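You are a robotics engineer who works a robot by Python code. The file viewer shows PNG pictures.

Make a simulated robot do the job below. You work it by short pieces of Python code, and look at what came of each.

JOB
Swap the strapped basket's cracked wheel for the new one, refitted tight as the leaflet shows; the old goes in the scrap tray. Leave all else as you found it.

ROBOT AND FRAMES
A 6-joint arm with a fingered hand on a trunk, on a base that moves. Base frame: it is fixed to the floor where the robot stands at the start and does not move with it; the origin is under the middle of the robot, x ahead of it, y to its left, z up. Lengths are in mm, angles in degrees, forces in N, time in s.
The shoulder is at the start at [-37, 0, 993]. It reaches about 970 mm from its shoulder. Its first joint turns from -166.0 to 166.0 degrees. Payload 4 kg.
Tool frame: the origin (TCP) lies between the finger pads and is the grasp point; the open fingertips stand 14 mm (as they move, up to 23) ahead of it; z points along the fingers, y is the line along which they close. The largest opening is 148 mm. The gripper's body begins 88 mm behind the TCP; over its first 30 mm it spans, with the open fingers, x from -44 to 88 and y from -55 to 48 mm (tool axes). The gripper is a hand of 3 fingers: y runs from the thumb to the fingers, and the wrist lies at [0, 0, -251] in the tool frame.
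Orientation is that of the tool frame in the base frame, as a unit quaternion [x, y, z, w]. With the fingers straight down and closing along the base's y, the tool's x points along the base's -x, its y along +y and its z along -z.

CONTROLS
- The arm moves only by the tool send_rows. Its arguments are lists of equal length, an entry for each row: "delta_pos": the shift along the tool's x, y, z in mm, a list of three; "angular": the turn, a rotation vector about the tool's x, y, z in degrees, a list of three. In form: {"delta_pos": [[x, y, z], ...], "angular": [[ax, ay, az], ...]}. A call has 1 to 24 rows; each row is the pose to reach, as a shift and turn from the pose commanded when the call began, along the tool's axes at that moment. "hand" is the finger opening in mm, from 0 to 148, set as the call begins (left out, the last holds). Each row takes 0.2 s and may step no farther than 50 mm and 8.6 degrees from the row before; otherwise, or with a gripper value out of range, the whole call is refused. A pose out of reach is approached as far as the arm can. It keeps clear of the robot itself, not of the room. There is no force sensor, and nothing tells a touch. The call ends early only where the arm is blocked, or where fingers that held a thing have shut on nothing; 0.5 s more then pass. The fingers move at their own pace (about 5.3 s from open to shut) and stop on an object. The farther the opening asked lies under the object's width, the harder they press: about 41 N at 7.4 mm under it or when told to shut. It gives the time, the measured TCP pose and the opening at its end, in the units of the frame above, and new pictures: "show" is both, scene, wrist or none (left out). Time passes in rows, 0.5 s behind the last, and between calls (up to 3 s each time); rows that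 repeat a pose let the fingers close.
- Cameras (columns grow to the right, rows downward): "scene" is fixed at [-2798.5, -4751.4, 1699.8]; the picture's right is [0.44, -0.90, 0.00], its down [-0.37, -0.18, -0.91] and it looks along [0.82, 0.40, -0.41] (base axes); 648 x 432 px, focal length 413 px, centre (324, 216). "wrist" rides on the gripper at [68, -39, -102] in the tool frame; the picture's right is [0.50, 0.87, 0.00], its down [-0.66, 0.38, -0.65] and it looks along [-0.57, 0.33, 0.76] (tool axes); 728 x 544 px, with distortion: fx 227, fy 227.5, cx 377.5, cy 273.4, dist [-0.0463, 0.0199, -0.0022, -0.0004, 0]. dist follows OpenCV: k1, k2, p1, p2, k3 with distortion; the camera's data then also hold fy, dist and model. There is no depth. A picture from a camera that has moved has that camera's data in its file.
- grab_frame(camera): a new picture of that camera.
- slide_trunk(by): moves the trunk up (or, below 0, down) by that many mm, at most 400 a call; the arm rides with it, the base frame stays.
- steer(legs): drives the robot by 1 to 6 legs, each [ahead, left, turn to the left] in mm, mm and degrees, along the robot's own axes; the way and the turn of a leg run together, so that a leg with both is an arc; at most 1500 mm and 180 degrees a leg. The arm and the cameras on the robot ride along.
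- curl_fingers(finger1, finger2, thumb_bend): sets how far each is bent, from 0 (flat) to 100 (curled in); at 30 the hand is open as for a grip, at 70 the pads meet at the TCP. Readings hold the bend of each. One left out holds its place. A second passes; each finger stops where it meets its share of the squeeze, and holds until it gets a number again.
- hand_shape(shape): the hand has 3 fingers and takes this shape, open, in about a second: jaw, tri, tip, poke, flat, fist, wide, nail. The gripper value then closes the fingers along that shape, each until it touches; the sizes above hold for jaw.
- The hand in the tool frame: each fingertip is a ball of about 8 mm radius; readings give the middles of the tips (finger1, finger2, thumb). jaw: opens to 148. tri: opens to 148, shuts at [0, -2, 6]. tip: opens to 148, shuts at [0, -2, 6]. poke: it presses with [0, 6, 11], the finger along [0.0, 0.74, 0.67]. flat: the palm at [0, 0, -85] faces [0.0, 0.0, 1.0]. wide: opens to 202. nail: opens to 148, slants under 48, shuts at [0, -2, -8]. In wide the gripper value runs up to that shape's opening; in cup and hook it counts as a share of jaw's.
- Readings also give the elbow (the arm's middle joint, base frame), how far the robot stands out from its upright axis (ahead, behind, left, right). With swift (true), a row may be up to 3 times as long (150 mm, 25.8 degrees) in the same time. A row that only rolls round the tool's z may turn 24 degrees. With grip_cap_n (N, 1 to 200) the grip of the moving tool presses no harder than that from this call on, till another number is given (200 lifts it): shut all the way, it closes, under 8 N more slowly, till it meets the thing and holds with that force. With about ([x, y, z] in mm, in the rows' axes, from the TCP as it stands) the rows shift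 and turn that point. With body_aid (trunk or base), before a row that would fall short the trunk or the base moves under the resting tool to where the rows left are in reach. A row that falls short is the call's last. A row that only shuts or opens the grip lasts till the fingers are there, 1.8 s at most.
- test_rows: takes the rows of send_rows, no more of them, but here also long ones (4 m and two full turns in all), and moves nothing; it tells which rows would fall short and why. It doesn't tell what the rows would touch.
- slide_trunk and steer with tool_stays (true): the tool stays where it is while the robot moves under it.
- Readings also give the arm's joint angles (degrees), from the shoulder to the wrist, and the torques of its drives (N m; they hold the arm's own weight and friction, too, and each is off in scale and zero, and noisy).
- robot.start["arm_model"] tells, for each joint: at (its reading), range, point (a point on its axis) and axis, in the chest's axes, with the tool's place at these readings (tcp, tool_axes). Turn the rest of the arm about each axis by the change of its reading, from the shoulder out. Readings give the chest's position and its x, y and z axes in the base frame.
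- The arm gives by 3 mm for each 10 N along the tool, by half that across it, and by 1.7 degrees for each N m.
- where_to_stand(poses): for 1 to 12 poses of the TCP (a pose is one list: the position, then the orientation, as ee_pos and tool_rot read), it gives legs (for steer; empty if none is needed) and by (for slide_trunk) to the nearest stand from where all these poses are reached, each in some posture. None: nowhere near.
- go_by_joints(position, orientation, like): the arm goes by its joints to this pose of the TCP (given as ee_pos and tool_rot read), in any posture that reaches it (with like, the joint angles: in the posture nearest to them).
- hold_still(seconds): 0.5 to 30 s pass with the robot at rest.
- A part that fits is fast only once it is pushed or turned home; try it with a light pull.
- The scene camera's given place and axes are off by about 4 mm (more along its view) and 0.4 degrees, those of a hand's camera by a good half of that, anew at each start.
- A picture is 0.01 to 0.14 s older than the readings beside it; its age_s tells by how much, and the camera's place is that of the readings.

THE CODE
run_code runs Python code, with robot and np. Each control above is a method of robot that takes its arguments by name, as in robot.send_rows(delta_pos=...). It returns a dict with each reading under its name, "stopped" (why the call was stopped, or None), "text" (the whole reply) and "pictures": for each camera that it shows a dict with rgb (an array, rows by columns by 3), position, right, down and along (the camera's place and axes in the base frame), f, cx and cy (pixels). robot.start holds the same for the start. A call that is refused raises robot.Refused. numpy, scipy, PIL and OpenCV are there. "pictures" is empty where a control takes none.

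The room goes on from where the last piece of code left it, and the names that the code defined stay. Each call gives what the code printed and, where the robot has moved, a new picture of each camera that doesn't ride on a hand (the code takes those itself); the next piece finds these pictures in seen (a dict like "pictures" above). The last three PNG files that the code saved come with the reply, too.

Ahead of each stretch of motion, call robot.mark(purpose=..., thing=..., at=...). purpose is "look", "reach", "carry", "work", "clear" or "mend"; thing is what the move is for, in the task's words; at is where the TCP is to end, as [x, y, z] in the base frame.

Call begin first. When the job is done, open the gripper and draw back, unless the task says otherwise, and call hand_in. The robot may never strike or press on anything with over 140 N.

Request:
begin()

```text
The code runs in /workdir/runs/start0.
time_s: 0.0
ee_pos: [407.8, 169.9, 1086.3]
tool_rot: [0.0, 1.0, 0.001, 0.0]
grip_width: 148.0
shape: jaw
bend: [30.0, 30.0, 30.0]
fingertips: [[70.7, 41.4, 5.9], [-71.4, 41.5, 5.8], [-0.1, -81.7, 5.9]]
joint angles: [-24.8, 3.8, 0.0, 83.6, -4.8, 82.2, -65.0]
joint torques: [-1.67, -13.54, 1.23, -6.85, -0.12, 0.06, 0.0]
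elbow: [91.4, 24.8, 1345.5]
trunk travel left (down, up): [-142.0, 174.0]
robot x, y, heading: [0.3, -2.3, 0.0]
stands out: [491.0, 316.0, 360.0, 260.0]
chest position: [-65.7, 0.1, 998.8]
chest axes: [[0.98, 0.0, -0.1988], [0.0, 1.0, 0.0], [0.1988, 0.0, 0.98]]
at 0 s; pictures: scene
```

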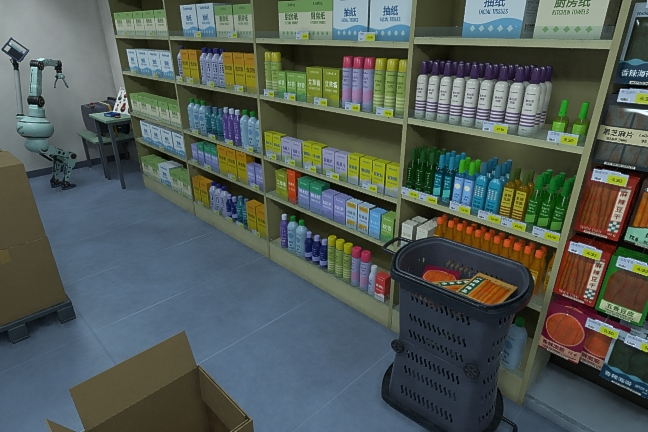

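```python
from PIL import Image
import json
print(robot.start.keys())
print(robot.start['text'])
print(robot.start['arm_model'])
s=robot.grab_frame(camera='scene'); w=robot.grab_frame(camera='wrist')
print(w['text'])
P=w['pictures']['wrist']; print({k:v for k,v in P.items() if k!='rgb'})
Image.fromarray(P['rgb']).resize((1456,1088),Image.LANCZOS).save('w.png')
im=s['pictures']['scene']['rgb']
Image.fromarray(im[20:220,0:180]).resize((1080,1200),Image.LANCZOS).save('s.png')
```

```text
dict_keys(['stopped', 'text', 'time_s', 'ee_pos', 'tool_rot', 'grip_width', 'shape', 'bend', 'fingertips', 'joint angles', 'joint torques', 'elbow', 'trunk travel left (down, up)', 'robot x, y, heading', 'stands out', 'chest position', 'chest axes', 'pictures', 'arm_model'])
time_s: 0.0
ee_pos: [407.8, 169.9, 1086.3]
tool_rot: [0.0, 1.0, 0.001, 0.0]
grip_width: 148.0
shape: jaw
bend: [30.0, 30.0, 30.0]
fingertips: [[70.7, 41.4, 5.9], [-71.4, 41.5, 5.8], [-0.1, -81.7, 5.9]]
joint angles: [-24.8, 3.8, 0.0, 83.6, -4.8, 82.2, -65.0]
joint torques: [-1.67, -13.54, 1.23, -6.85, -0.12, 0.06, 0.0]
elbow: [91.4, 24.8, 1345.5]
trunk travel left (down, up): [-142.0, 174.0]
robot x, y, heading: [0.3, -2.3, 0.0]
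stands out: [491.0, 316.0, 360.0, 260.0]
chest position: [-65.7, 0.1, 998.8]
chest axes: [[0.98, 0.0, -0.1988], [0.0, 1.0, 0.0], [0.1988, 0.0, 0.98]]
{'at': [-24.77, 3.75, 0.0, 83.62, -4.82, 82.22, -65.01], 'range': [[-164.0, 164.0], [-84.0, 118.0], [0.0, 0.0], [2.0, 147.0], [-164.0, 164.0], [-115.0, 115.0], [-172.0, 172.0]], 'point': [[30.0, 0.0, -167.5], [30.0, 0.0, 0.0], [36.7, 3.1, 112.1], [86.7, 26.2, 371.1], [185.4, 71.7, 414.2], [398.6, 170.1, 424.9], [412.5, 170.1, 356.3]], 'axis': [[0.0, 0.0, -1.0], [-0.419, 0.908, 0.0], [0.0, 0.0, 0.0], [-0.419, 0.908, 0.0], [0.907, 0.4185, 0.0458], [-0.414, 0.9064, -0.0839], [0.1987, 0.0001, -0.9801]], 'slides': [False, False, False, False, False, False, False], 'tcp': [448.4, 170.1, 179.2], 'tool_axes': [[-0.9801, 0.0002, -0.1987], [0.0001, 1.0, 0.0001], [0.1987, 0.0001, -0.9801]]}
taken
{'position': array([ 339.8,  130.3, 1187.2]), 'right': array([-4.995e-01,  8.664e-01,  8.000e-04]), 'down': array([0.6558, 0.3774, 0.6538]), 'along': array([ 0.5661,  0.3271, -0.7567]), 'f': 227.0, 'cx': 377.5, 'cy': 273.4, 'fy': 227.5, 'dist': array([-0.0463,  0.0199, -0.0022, -0.0004,  0.    ]), 'model': 'radial', 'age_s': 0.045}
at 0 s; pictures: w.png, s.png
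```

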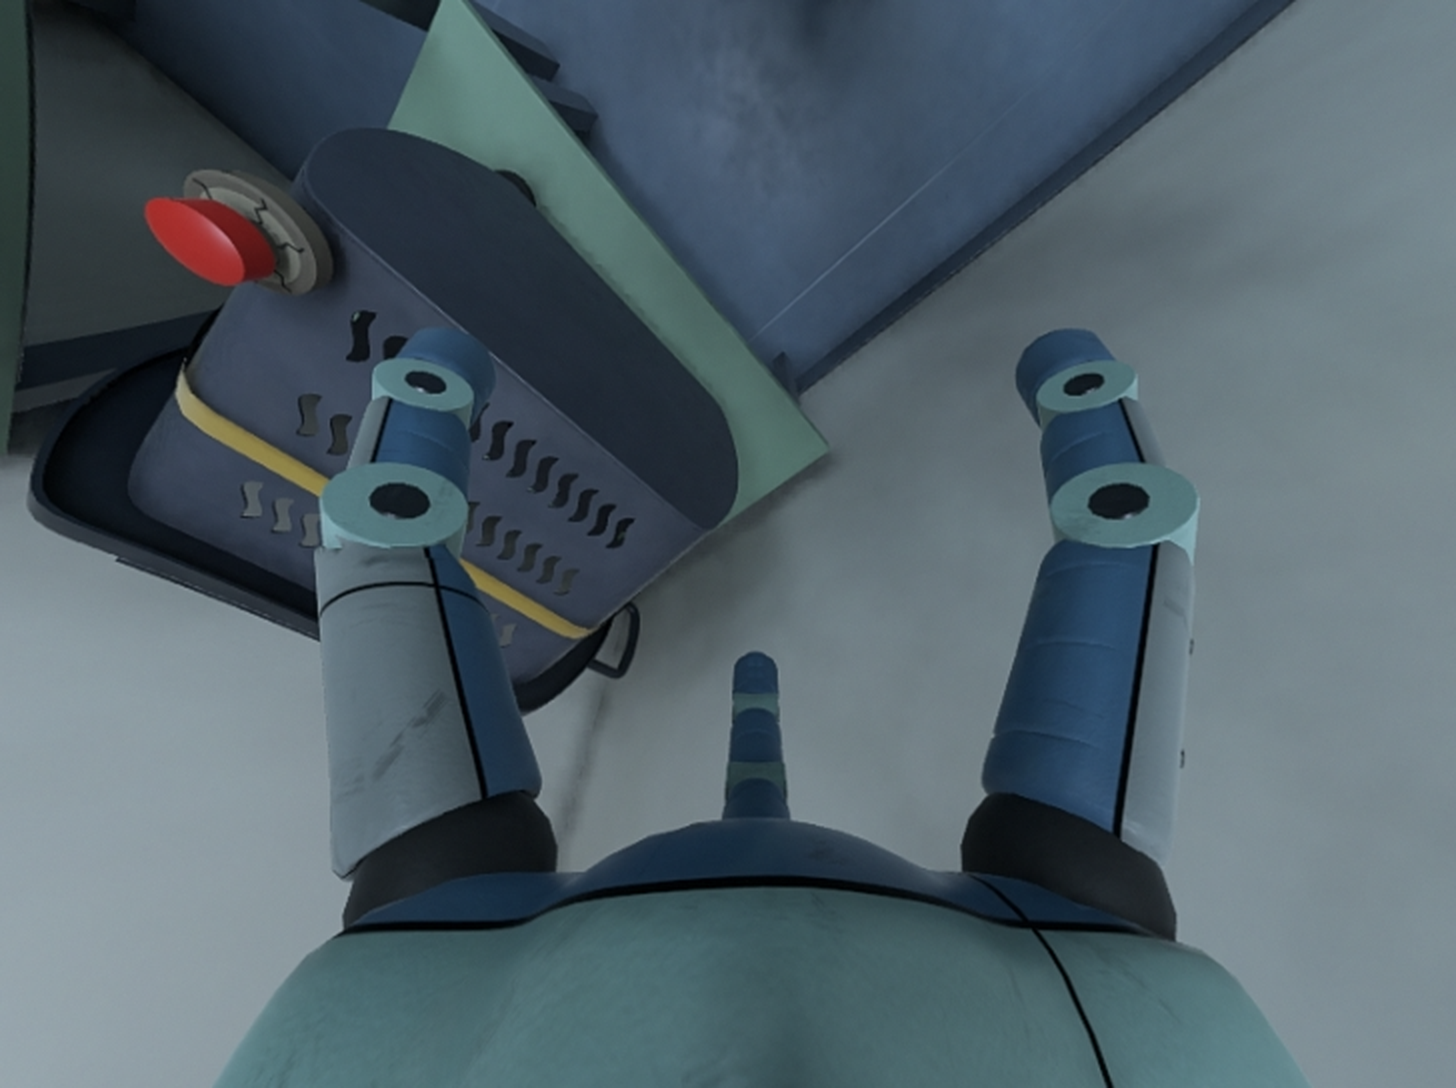

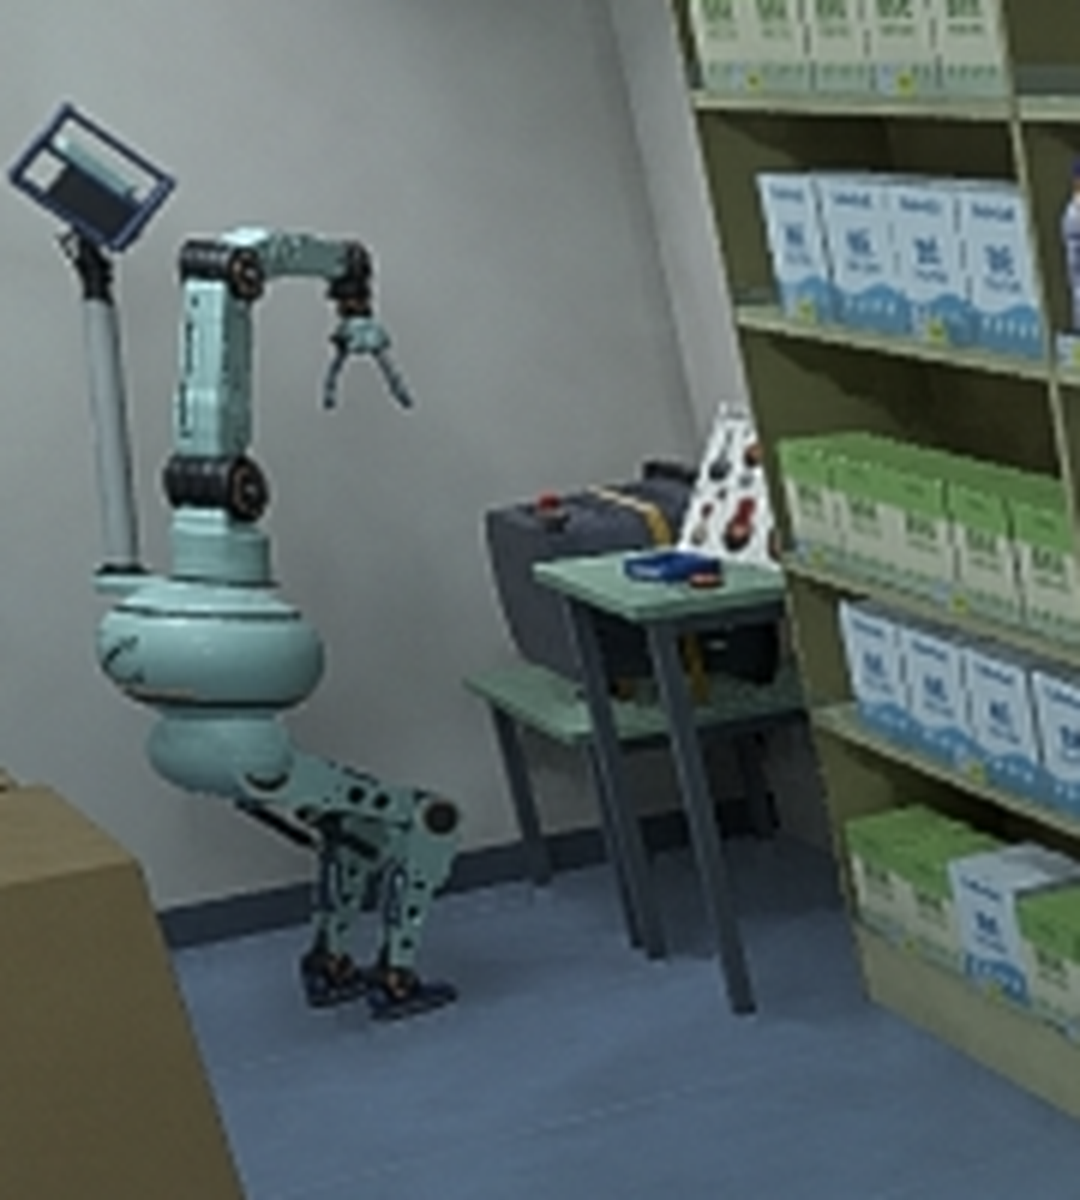

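```python
import cv2
from scipy.spatial.transform import Rotation as Rot, Slerp
def Kmat(P): return np.array([[P['f'],0,P['cx']],[0,P.get('fy',P['f']),P['cy']],[0,0,1.]])
def Dist(P): return np.array(P.get('dist',np.zeros(5)),float)
def Rcam(P):
    R=np.array([P['right'],P['down'],P['along']],float).T
    u,s,v=np.linalg.svd(R); return u@v
def ray(P,uv):
    x=cv2.undistortPointsIter(np.array([[uv]],float),Kmat(P),Dist(P),None,None,(3,100,1e-9))[0,0]
    d=Rcam(P)@np.array([x[0],x[1],1]); return np.array(P['position'],float),d/np.linalg.norm(d)
def proj(P,X):
    X=np.atleast_2d(np.array(X,float)); c=(X-P['position'])@Rcam(P)
    return cv2.projectPoints(c,np.zeros(3),np.zeros(3),Kmat(P),Dist(P))[0][:,0]
def onz(P,uv,z):
    o,d=ray(P,uv); return o+d*(z-o[2])/d[2]
def tri(obs):
    A=np.zeros((3,3));b=np.zeros(3);rs=[ray(P,uv) for P,uv in obs]
    for o,d in rs:
        M=np.eye(3)-np.outer(d,d);A+=M;b+=M@o
    X=np.linalg.solve(A,b)
    return X,[float(np.linalg.norm(np.cross(X-o,d))) for o,d in rs]
def crop(P,box,k,name):
    x0,y0,x1,y1=box
    Image.fromarray(P['rgb'][y0:y1,x0:x1]).resize(((x1-x0)*k,(y1-y0)*k),Image.BICUBIC).save(name)
np.set_printoptions(precision=1,suppress=True)
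S0=s['pictures']['scene'];W0=P
print({k:v for k,v in S0.items() if k!='rgb'})
print('cap',tri([(W0,(97,120)),(S0,(90.8,103))]))
print('low table corner',tri([(W0,(414,226)),(S0,(77.5,133.5))]))
for n,uv in dict(leg_near=(123.3,188.3),leg_far=(108.5,179.3),lowleg1=(90,167),lowleg2=(106,177.5)).items(): print(n,onz(S0,uv,0))
for z in (700,750,800,850):
  print(z,[ (n,onz(S0,uv,z)) for n,uv in dict(c1=(88.7,114),c2=(106,121.5),tray=(111.5,115.5),wheel=(117,116.5),leaf=(113,111.5)).items()])
crop(W0,(40,50,240,200),6,'w.png'); crop(S0,(70,80,140,150),14,'s.png')
```

```text
{'position': array([-2798.5, -4751.4,  1699.8]), 'right': array([ 0.4, -0.9,  0. ]), 'down': array([-0.4, -0.2, -0.9]), 'along': array([ 0.8,  0.4, -0.4]), 'f': 412.6, 'cx': 324.0, 'cy': 216.0, 'age_s': 0.031}
cap (array([504.3, -95.3, 911.7]), [6.236653618916021, 6.236653618916128])
low table corner (array([612.1, 447. , 468.8]), [9.378957144496253, 9.378957144495827])
leg_near [ 271.9 -648.9    0. ]
leg_far [ 417.7 -216.5    0. ]
lowleg1 [658. 445.   0.]
lowleg2 [ 451.5 -128.9    0. ]
700 [('c1', array([757.2, 360.1, 700. ])), ('c2', array([ 524. , -258.2,  700. ])), ('tray', array([814.7,   5.7, 700. ])), ('wheel', array([ 798.7, -113.6,  700. ])), ('leaf', array([1019.5,  229.3,  700. ]))]
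750 [('c1', array([579.4, 104.5, 750. ])), ('c2', array([ 357.9, -482.9,  750. ])), ('tray', array([ 634. , -232.2,  750. ])), ('wheel', array([ 618.8, -345.6,  750. ])), ('leaf', array([828.5, -19.8, 750. ]))]
800 [('c1', array([ 401.6, -151.1,  800. ])), ('c2', array([ 191.7, -707.6,  800. ])), ('tray', array([ 453.3, -470.1,  800. ])), ('wheel', array([ 438.9, -577.5,  800. ])), ('leaf', array([ 637.6, -268.9,  800. ]))]
850 [('c1', array([ 223.8, -406.8,  850. ])), ('c2', array([  25.6, -932.3,  850. ])), ('tray', array([ 272.6, -708. ,  850. ])), ('wheel', array([ 259. , -809.4,  850. ])), ('leaf', array([ 446.7, -518. ,  850. ]))]
at 0 s; pictures: w.png, s.png
```

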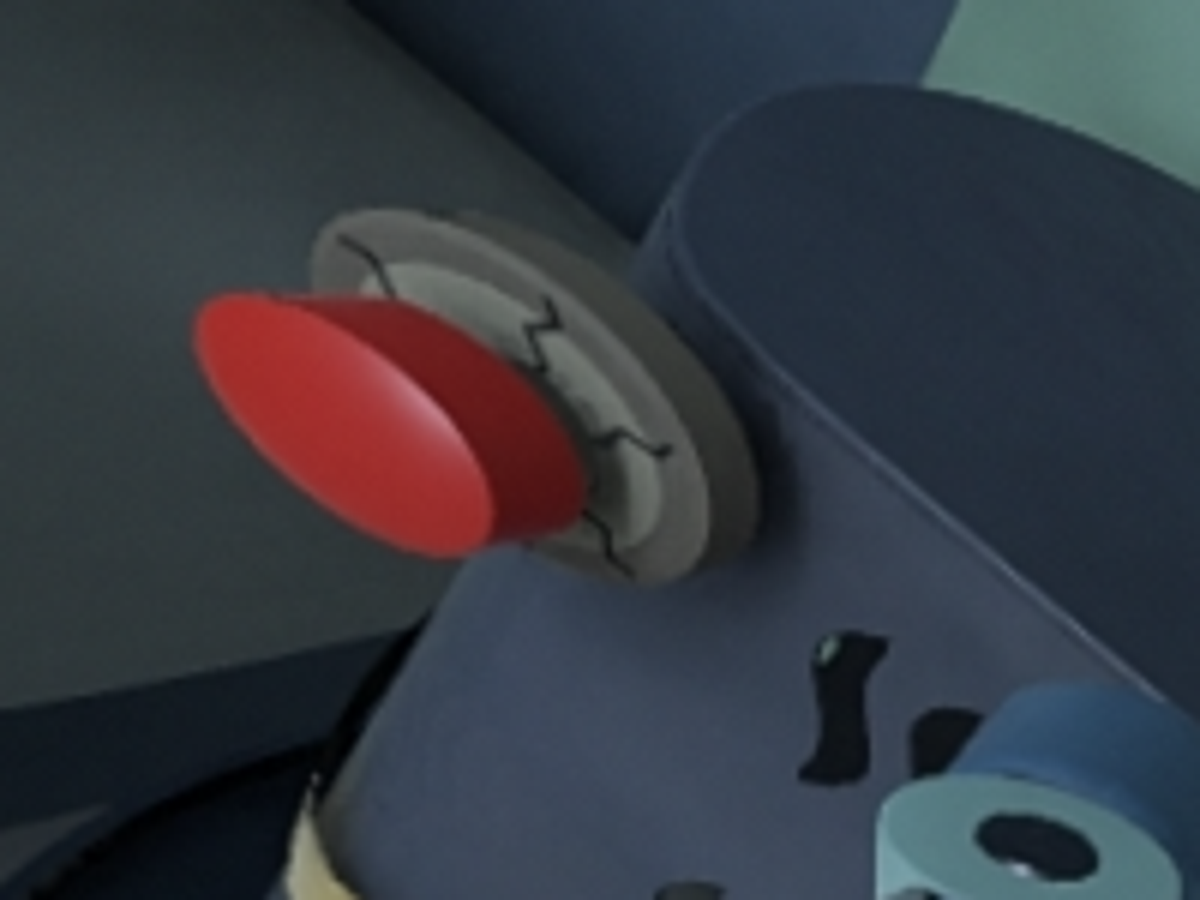

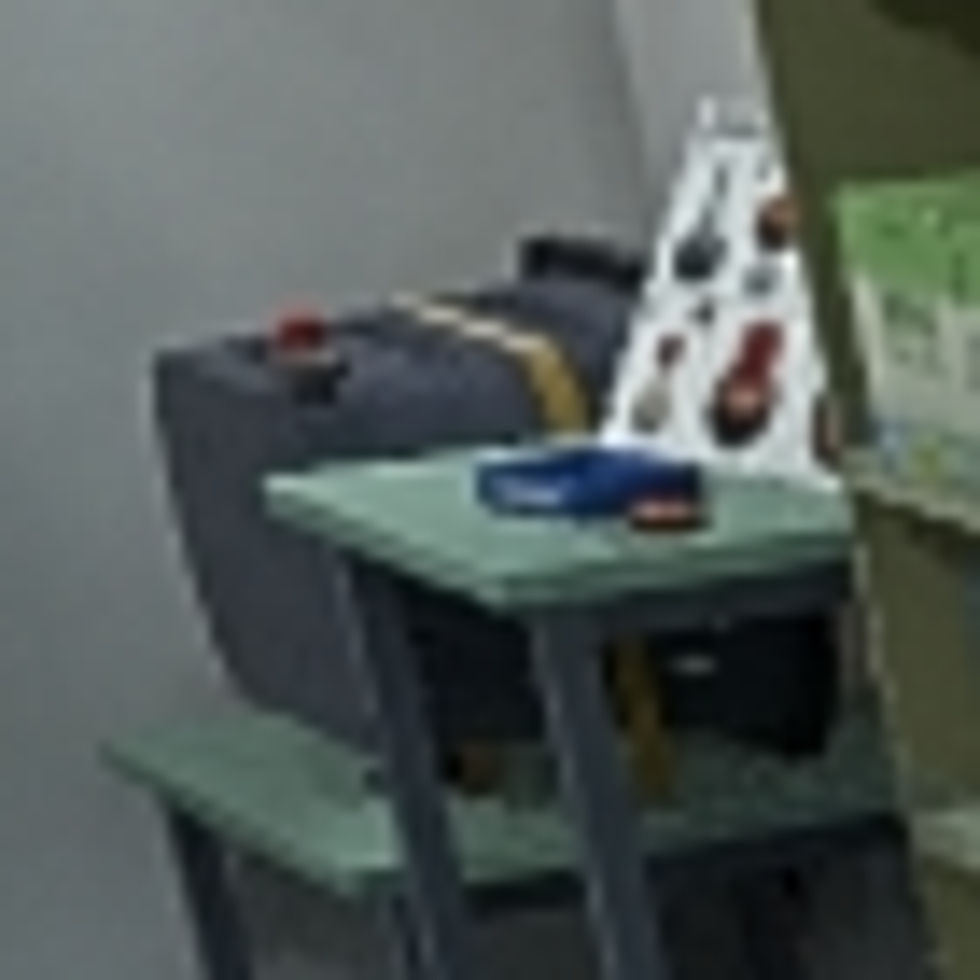

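```python
R_down=Rot.from_quat([0,1,0,0])
def ori(yaw,tilt=0):
    # tilt: raises the camera's view (about the picture's right axis)
    Rz=Rot.from_euler('z',yaw,degrees=True)
    ax=Rz.apply([0.5,-0.866,0])
    return Rot.from_rotvec(ax*np.radians(tilt))*Rz*R_down
cmd={'p':np.array(robot.start['ee_pos'],float),'R':Rot.from_quat(robot.start['tool_rot'])}
last={}
def rows_for(poses):
    dp=[cmd['R'].inv().apply(np.array(p)-cmd['p']).tolist() for p,R in poses]
    an=[np.degrees((cmd['R'].inv()*R).as_rotvec()).tolist() for p,R in poses]
    return dp,an
def report(r):
    R=Rot.from_quat(r['tool_rot'])
    print('t',r['time_s'],'stop',r['stopped'],'pos',r['ee_pos'],'err',np.array(r['ee_pos'])-cmd['p'],'roterr',np.round(np.degrees((R*cmd['R'].inv()).as_rotvec()),2).tolist(),'grip',r['grip_width'])
    print('   q',r['joint angles'],'tau',r['joint torques'])
def send(poses,quiet=False,**kw):
    dp,an=rows_for(poses)
    r=robot.send_rows(delta_pos=dp,angular=an,**kw)
    cmd['p']=np.array(poses[-1][0],float);cmd['R']=poses[-1][1]
    last['r']=r
    if not quiet or r['stopped']: report(r)
    if r['stopped']: print(r['text'])
    return r
def path(wps,v=40,w=7.5,ease=True,nmin=2):
    # smooth path through waypoints [(p,R),...] from the commanded pose
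    pts=[(cmd['p'],cmd['R'])]+[(np.array(p,float),R) for p,R in wps]
    L=[max(np.linalg.norm(b[0]-a[0])/v,np.degrees((a[1].inv()*b[1]).magnitude())/w,1e-3) for a,b in zip(pts,pts[1:])]
    T=np.r_[0,np.cumsum(L)]
    n=max(nmin,int(np.ceil(T[-1]*(1.25 if ease else 1))))
    u=np.arange(1,n+1)/n
    if ease:
        a=0.2; u=np.where(u<a,u*u/(2*a),np.where(u>1-a,(1-a)-(1-u)**2/(2*a),u-a/2))/(1-a)
    t=np.clip(u*T[-1],0,T[-1])
    from scipy.interpolate import PchipInterpolator
    f=PchipInterpolator(T,np.array([p for p,R in pts]))
    sl=Slerp(T,Rot.concatenate([R for p,R in pts]))
    return [(f(x),sl(x)) for x in t]
def go(wps,v=40,w=7.5,nmin=2,**kw):
    ps=path(wps,v,w,nmin=nmin)
    show=kw.pop('show',None)
    while len(ps)>24:
        r=send(ps[:24],**kw); ps=ps[24:]
        if r['stopped']: return r
    if show: kw['show']=show
    return send(ps,**kw)
def test(poses):
    dp,an=rows_for(poses); print(robot.test_rows(delta_pos=dp,angular=an)['text'])
def wpic(name='w.png',k=2):
    P=robot.grab_frame(camera='wrist')['pictures']['wrist']
    if name: Image.fromarray(P['rgb']).resize((728*k,544*k),Image.LANCZOS).save(name)
    return P
tg=([420,-170,1085],ori(-65,18))
test([tg,([440,-340,1065],ori(-60,35))])
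robot.mark(purpose='look',thing='leaflet',at=tg[0])
r=go([tg]); W1=wpic()
```

```text
every row is in reach
fingertips at the last pose, as now bent (base frame): [[450.0, -263.0, 1037.0], [502.0, -375.0, 1108.0], [379.0, -386.0, 1037.0]]
t 2.9 stop None pos [420.1, -171.0, 1084.8] err [ 0.1 -1.  -0.2] roterr [0.09, -0.29, -0.15] grip 148.0
   q [21.5, -6.2, 0.0, 98.4, -0.3, 59.4, -45.2] tau [-0.38, -11.09, 0.84, -6.89, -0.26, -0.34, 0.05]
at 3 s; pictures: scene, w.png
```

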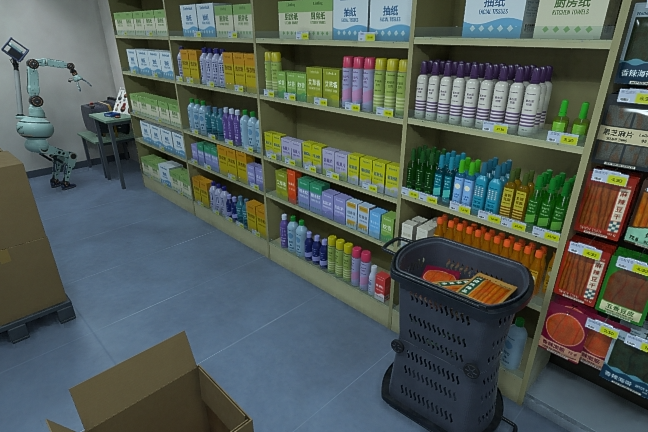

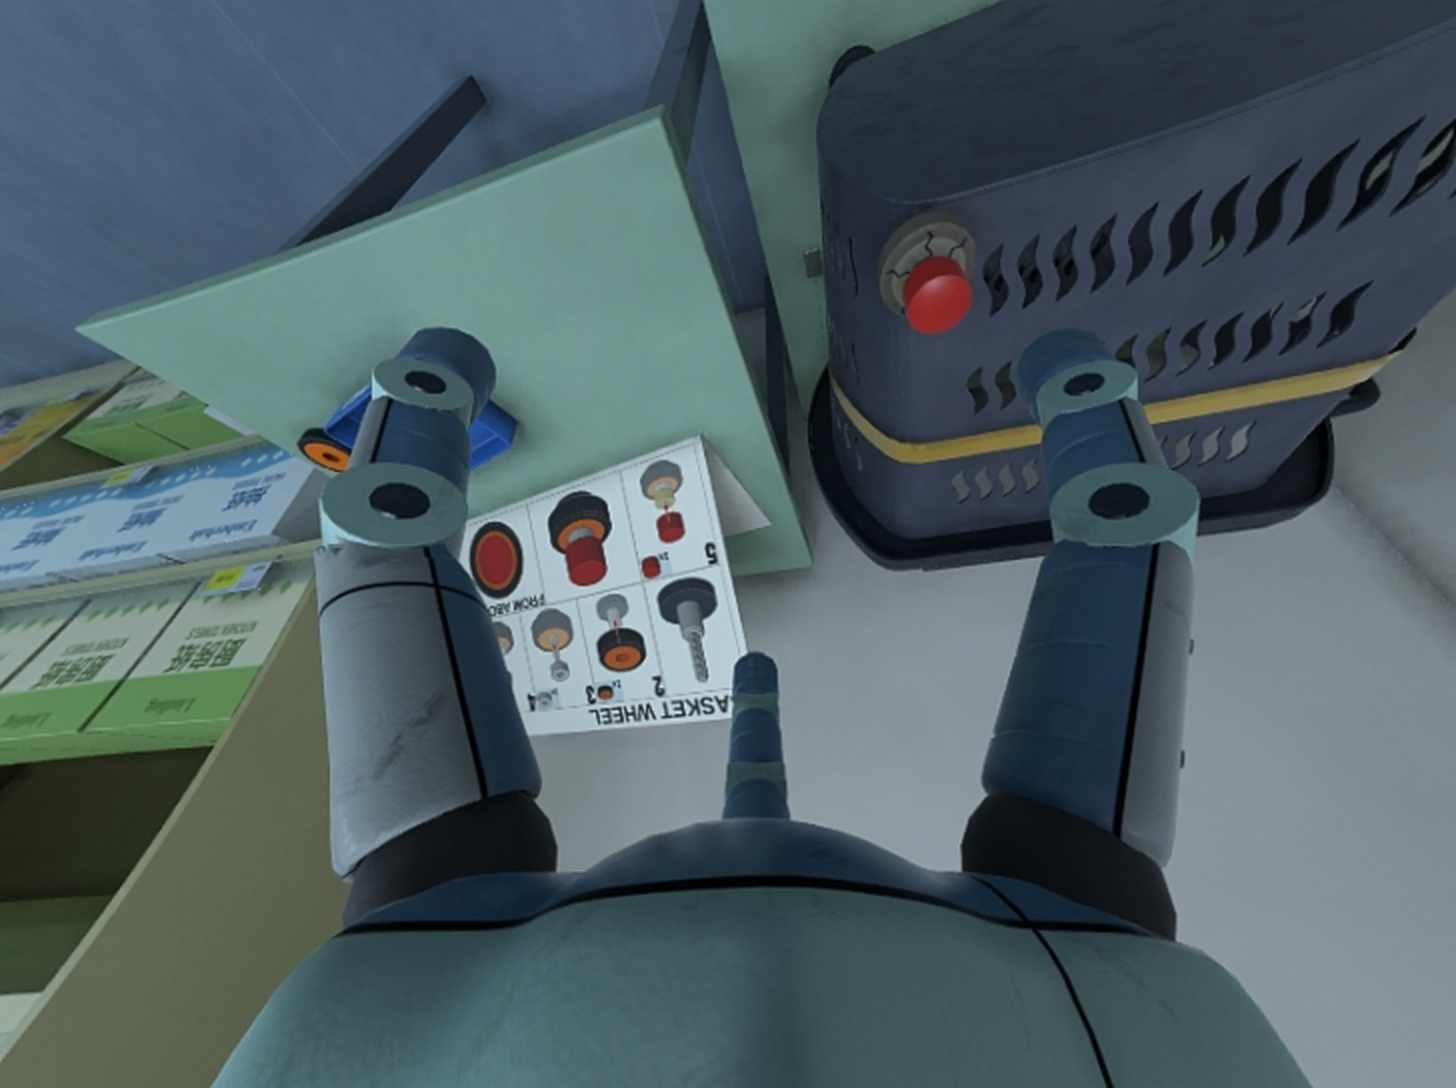

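```python
print('cap',tri([(W0,(97,120)),(W1,(469,152))]))
print('c1',tri([(W1,(331,57)),(S0,(88.7,114))]))
print('c2',tri([(W1,(38,164)),(S0,(106,121.5))]))
print('wheel',tri([(W1,(164,228)),(S0,(117.3,116.3))]))
print('leaf BL',tri([(W1,(350,217)),(S0,(112.7,111.3))]))
print('leaf TL',tri([(W1,(384,359)),(S0,(120,86.3))]))
Image.fromarray(W1['rgb'][205:380,220:400][::-1,::-1]).resize((1260,1225),Image.BICUBIC).save('w.png')
```

```text
cap (array([ 516.3, -108.5,  902.7]), [0.23802502887816607, 0.2380250288782295])
c1 (array([ 372. , -202.3,  810.8]), [5.140059773109606, 5.140059773110316])
c2 (array([ 195.6, -707.2,  801.1]), [3.2574389330569296, 3.257438933056681])
wheel (array([ 359.9, -687.6,  826.6]), [2.395381183059387, 2.39538118305957])
leaf BL (array([ 574.6, -347.8,  819.4]), [1.0349232351805218, 1.0349232351810809])
leaf TL (array([ 723. , -367.6, 1079.5]), [7.8752450716990365, 7.87524507169896])
at 3 s; pictures: w.png
```

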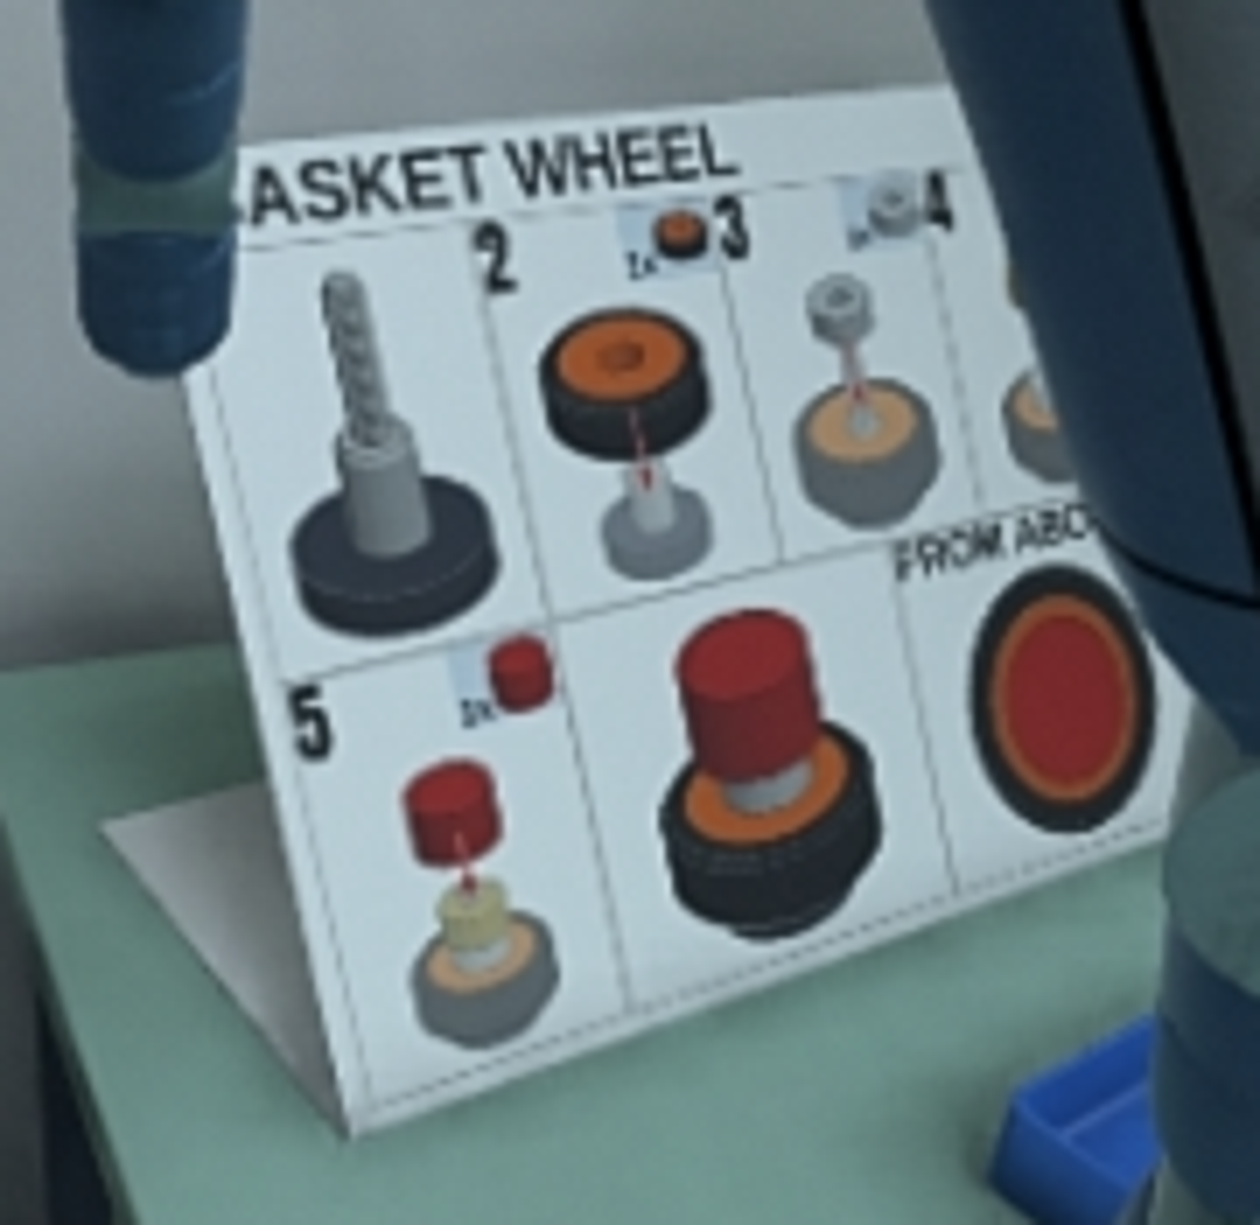

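```python
from scipy.optimize import least_squares
from scipy import ndimage as ndi
def circ(c,r,n=120,ax=(0,0,1)):
    ax=np.array(ax,float);ax/=np.linalg.norm(ax)
    u=np.cross([0,1,0],ax);u/=np.linalg.norm(u);v=np.cross(ax,u)
    a=np.linspace(0,2*np.pi,n,endpoint=False)
    return np.array(c)+r*(np.outer(np.cos(a),u)+np.outer(np.sin(a),v))
def redcontour(P,box,k=4,th=None):
    x0,y0,x1,y1=box
    a=P['rgb'][y0:y1,x0:x1].astype(np.float32)
    f=(a[...,0]-a[...,1])/(a[...,0]+a[...,1]+10)
    f=cv2.resize(f,None,fx=k,fy=k,interpolation=cv2.INTER_CUBIC)
    m=(f>(th or 0.27)).astype(np.uint8)
    c=max(cv2.findContours(m,cv2.RETR_EXTERNAL,cv2.CHAIN_APPROX_NONE)[0],key=cv2.contourArea)[:,0]
    return ((c+0.5)/k-0.5+[x0,y0])[::4]
def hulldist(pts2,q):
    h=cv2.convexHull(pts2.astype(np.float32),returnPoints=False)[:,0]; H=pts2[h]
    e=np.roll(H,-1,0)-H; n=np.c_[e[:,1],-e[:,0]]; n/=np.linalg.norm(n,axis=1)[:,None]+1e-12
    if ((H.mean(0)-H)*n).sum(1).mean()>0:n=-n
    return (((q[:,None]-H[None])*n[None]).sum(2)).max(1)
def overlay(P,box,k,curves,name,gain=1.0):
    x0,y0,x1,y1=box
    im=cv2.resize(np.clip(P['rgb'][y0:y1,x0:x1]*float(gain),0,255).astype(np.uint8),None,fx=k,fy=k,interpolation=cv2.INTER_CUBIC)
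    cols=[(0,255,0),(255,255,0),(0,255,255),(255,0,255),(255,255,255)]
    for i,C in enumerate(curves):
        uv=(proj(P,C)-[x0,y0]+0.5)*k-0.5
        for p in uv: cv2.circle(im,(int(round(p[0])),int(round(p[1]))),1,cols[i%5],-1)
    if name: Image.fromarray(im).save(name)
    return im
c0=redcontour(W0,(60,85,150,155));c1=redcontour(W1,(440,115,500,180))
def res(x):
    C=np.r_[circ([x[0],x[1],x[2]],x[4]),circ([x[0],x[1],x[3]],x[4])]
    return np.r_[hulldist(proj(W0,C),c0),hulldist(proj(W1,C),c1)]
f=least_squares(res,[516,-108,903,875,20]);print(f.x,np.std(f.fun));x=f.x
cur=[circ([x[0],x[1],x[2]],x[4]),circ([x[0],x[1],x[3]],x[4]),circ([x[0],x[1],862],35),circ([x[0],x[1],840],35)]
overlay(W0,(50,60,190,170),8,cur,'a.png',1.4);overlay(W1,(420,90,510,180),12,cur,'b.png',1.4);
```

```text
[ 518.2 -108.4  902.3  881.1   17.3] 0.3807144114959542
at 3 s; pictures: a.png, b.png
```

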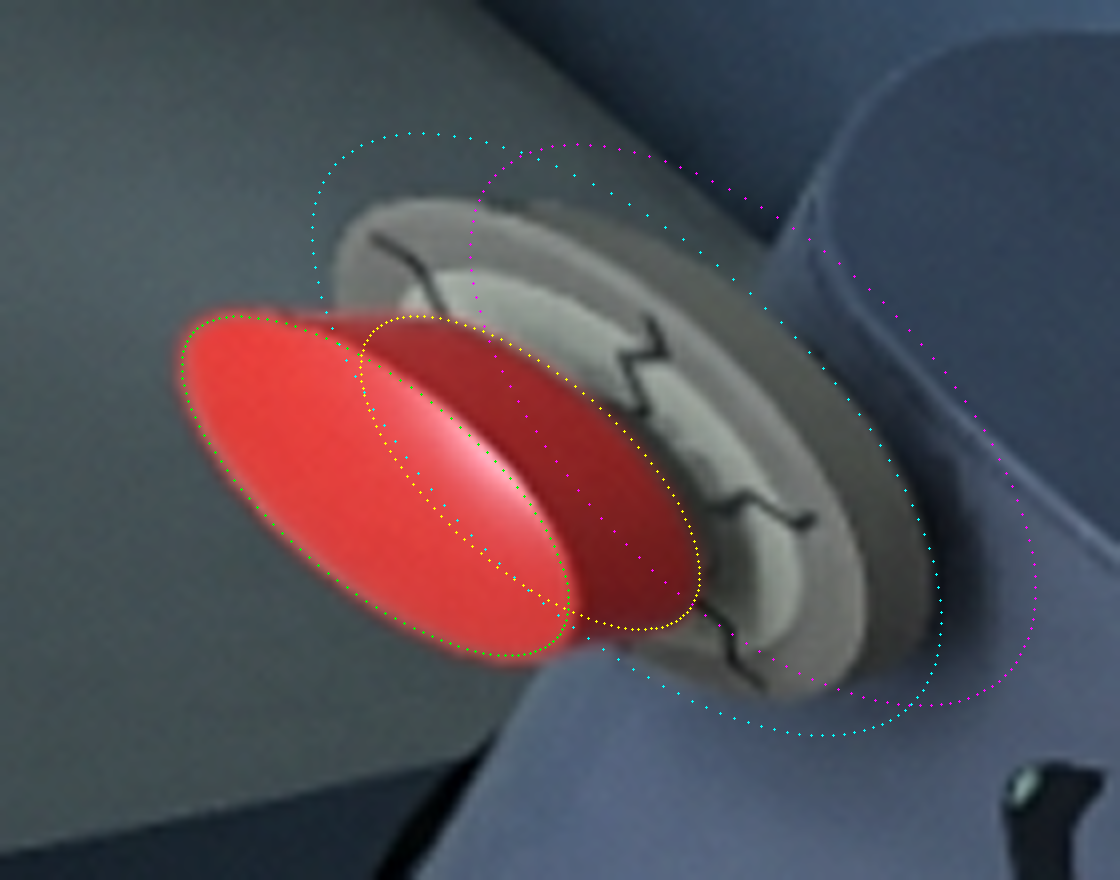

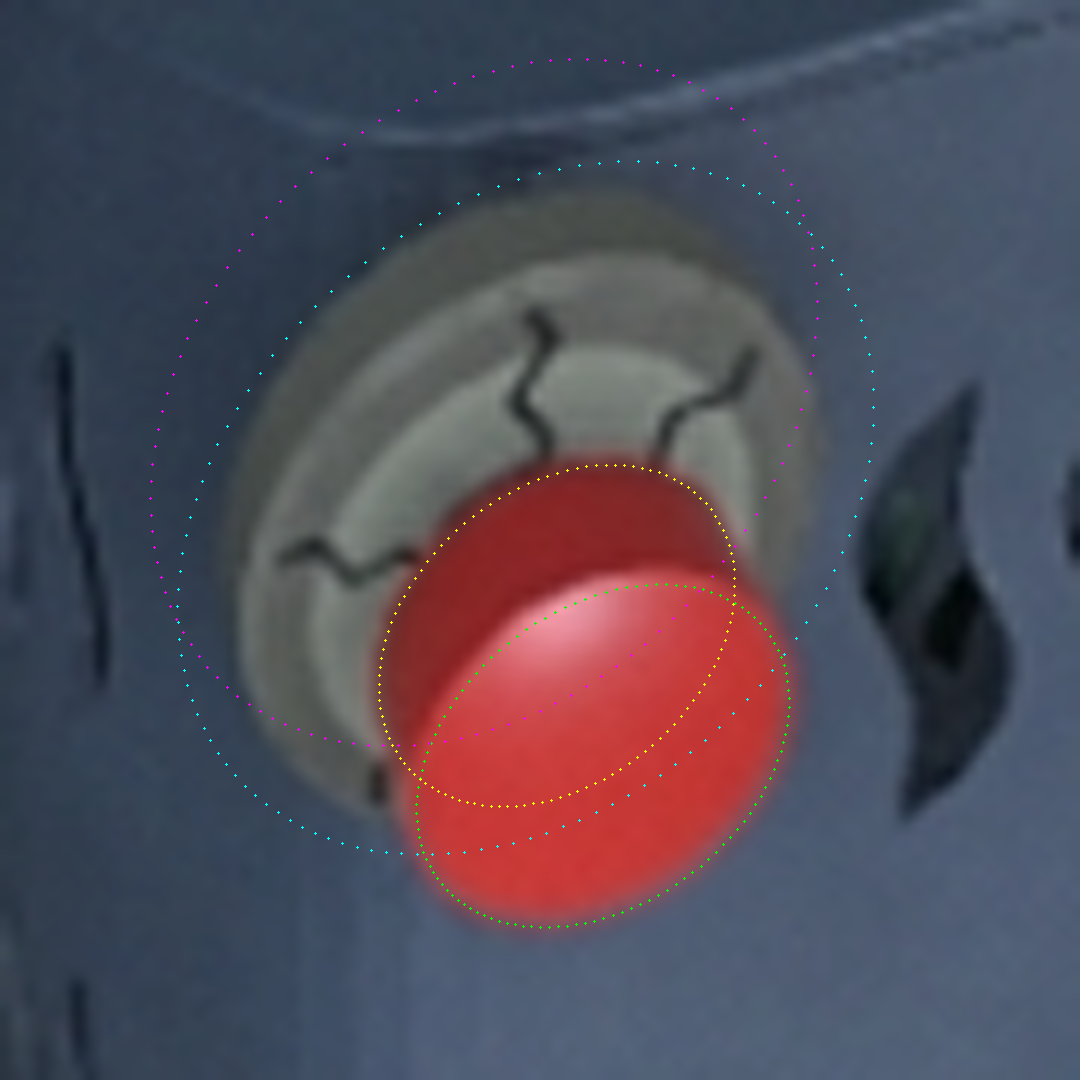

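```python
robot.mark(purpose='reach',thing='red cap',at=[518,-108,902])
r=go([([518,-108.4,955],ori(-65))],v=30,hand=72); print(r['text']); W2=wpic()
```

```text
t 5.0 stop None pos [518.4, -108.8, 954.4] err [ 0.4 -0.4 -0.6] roterr [-0.32, -0.07, 0.16] grip 69.6
   q [12.1, 20.5, 0.0, 79.1, 2.2, 69.2, -37.8] tau [0.19, -19.2, 1.14, -6.75, -0.03, 0.01, -0.03]
time_s: 5.0
ee_pos: [518.4, -108.8, 954.4]
tool_rot: [0.536, 0.844, -0.002, 0.002]
grip_width: 69.6
shape: jaw
bend: [52.0, 52.0, 51.0]
fingertips: [[35.7, 21.0, 6.5], [-35.6, 20.9, 6.0], [0.3, -42.8, 6.2]]
joint angles: [12.1, 20.5, 0.0, 79.1, 2.2, 69.2, -37.8]
joint torques: [0.19, -19.2, 1.14, -6.75, -0.03, 0.01, -0.03]
elbow: [188.7, -36.9, 1293.8]
joints allow a turn about the tool's z of: [210.0, -130.0]
trunk travel left (down, up): [-142.0, 174.0]
robot x, y, heading: [0.3, -2.3, 0.0]
stands out: [585.0, 316.0, 360.0, 260.0]
chest position: [-65.7, 0.1, 998.8]
chest axes: [[0.98, 0.0, -0.1988], [0.0, 1.0, 0.0], [0.1988, 0.0, 0.98]]
at 5 s; pictures: scene, w.png
```

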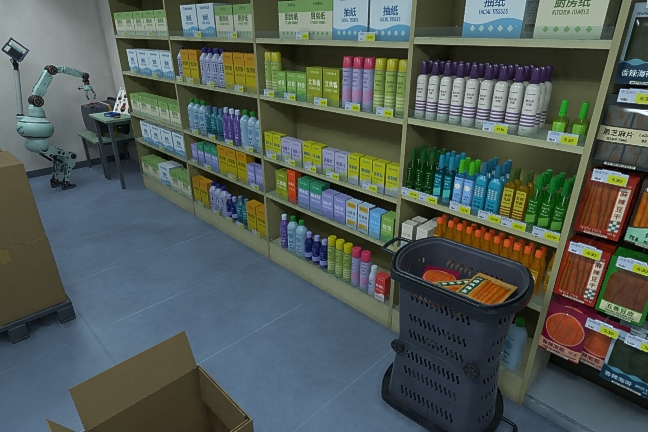

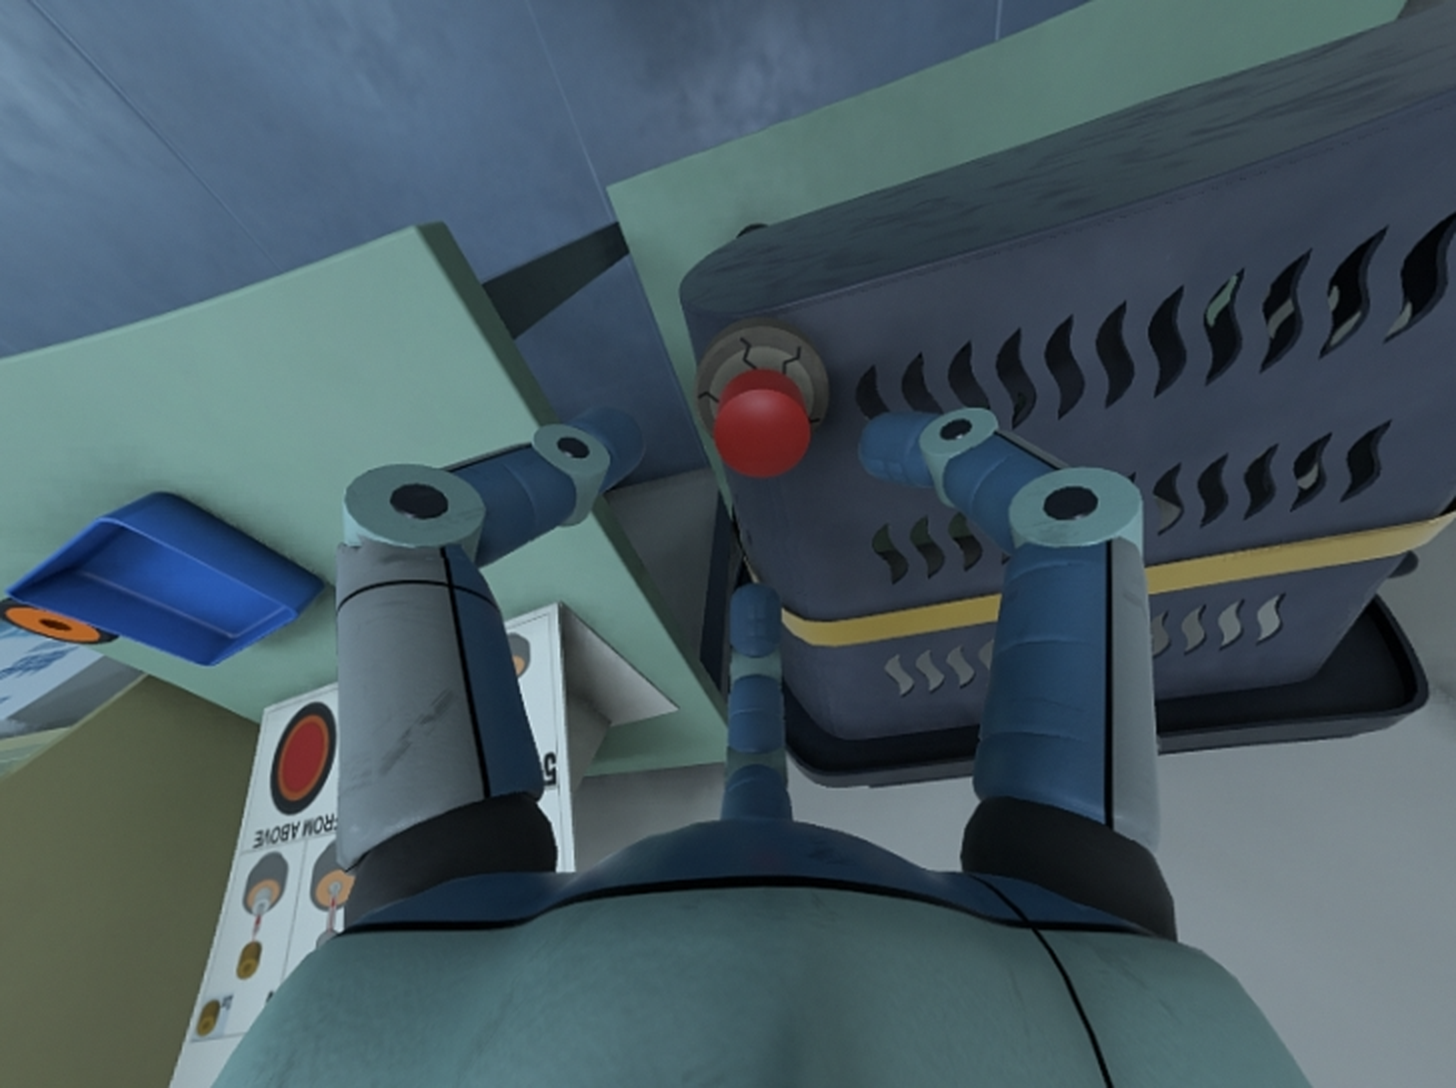

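```python
r2=r
def toolpose(r): return np.array(r['ee_pos']),Rot.from_quat(r['tool_rot'])
def tipsw(r):
    p,R=toolpose(r); return p+R.apply(np.array(r['fingertips']))
def ballcurves(P,r): return [circ(t,8,60,t-P['position']) for t in tipsw(r)]
c0=redcontour(W0,(60,85,150,155),th=.2);c1=redcontour(W1,(440,115,500,180),th=.2);c2=redcontour(W2,(345,170,420,250),th=.2)
def res(x):
    C=np.r_[circ([x[0],x[1],x[2]],x[4]),circ([x[0],x[1],x[3]],x[4])]
    return np.r_[hulldist(proj(W0,C),c0),hulldist(proj(W1,C),c1),hulldist(proj(W2,C),c2)]
f=least_squares(res,[516,-108,903,875,20]);print(f.x,np.std(f.fun));x=f.x
cur=[circ([x[0],x[1],x[2]],x[4]),circ([x[0],x[1],x[3]],x[4]),circ([x[0],x[1],868],29)]
overlay(W2,(270,140,490,340),6,cur+ballcurves(W2,r2),'a.png',1.5)
Image.fromarray(W2['rgb'][400:535,80:190][::-1,::-1]).resize((880,1080),Image.BICUBIC).save('w.png')
print('c1',tri([(W1,(331,57)),(W2,(208,114))]))
print('leafBL',tri([(W1,(350,217)),(W2,(279.5,301))]))
print('leafback',tri([(W1,(385.5,262)),(W2,(339,354.5))]))
with np.printoptions(precision=5): print(W2['position'],Rcam(W2))
```

```text
[ 518.5 -108.3  902.3  881.2   17.7] 0.503519966669435
c1 (array([ 379. , -210.4,  797.5]), [1.522691818116422, 1.5226918181161704])
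leafBL (array([ 589.7, -362.1,  801.3]), [0.7484234923771703, 0.7484234923770676])
leafback (array([ 776.9, -393.9,  802.1]), [0.3722565802899465, 0.3722565802900414])
[ 452.7  -64.  1056.4] [[ 0.57238  0.62023  0.53637]
 [ 0.81998 -0.42997 -0.37784]
 [-0.00373  0.65608 -0.75468]]
at 5 s; pictures: a.png, w.png
```

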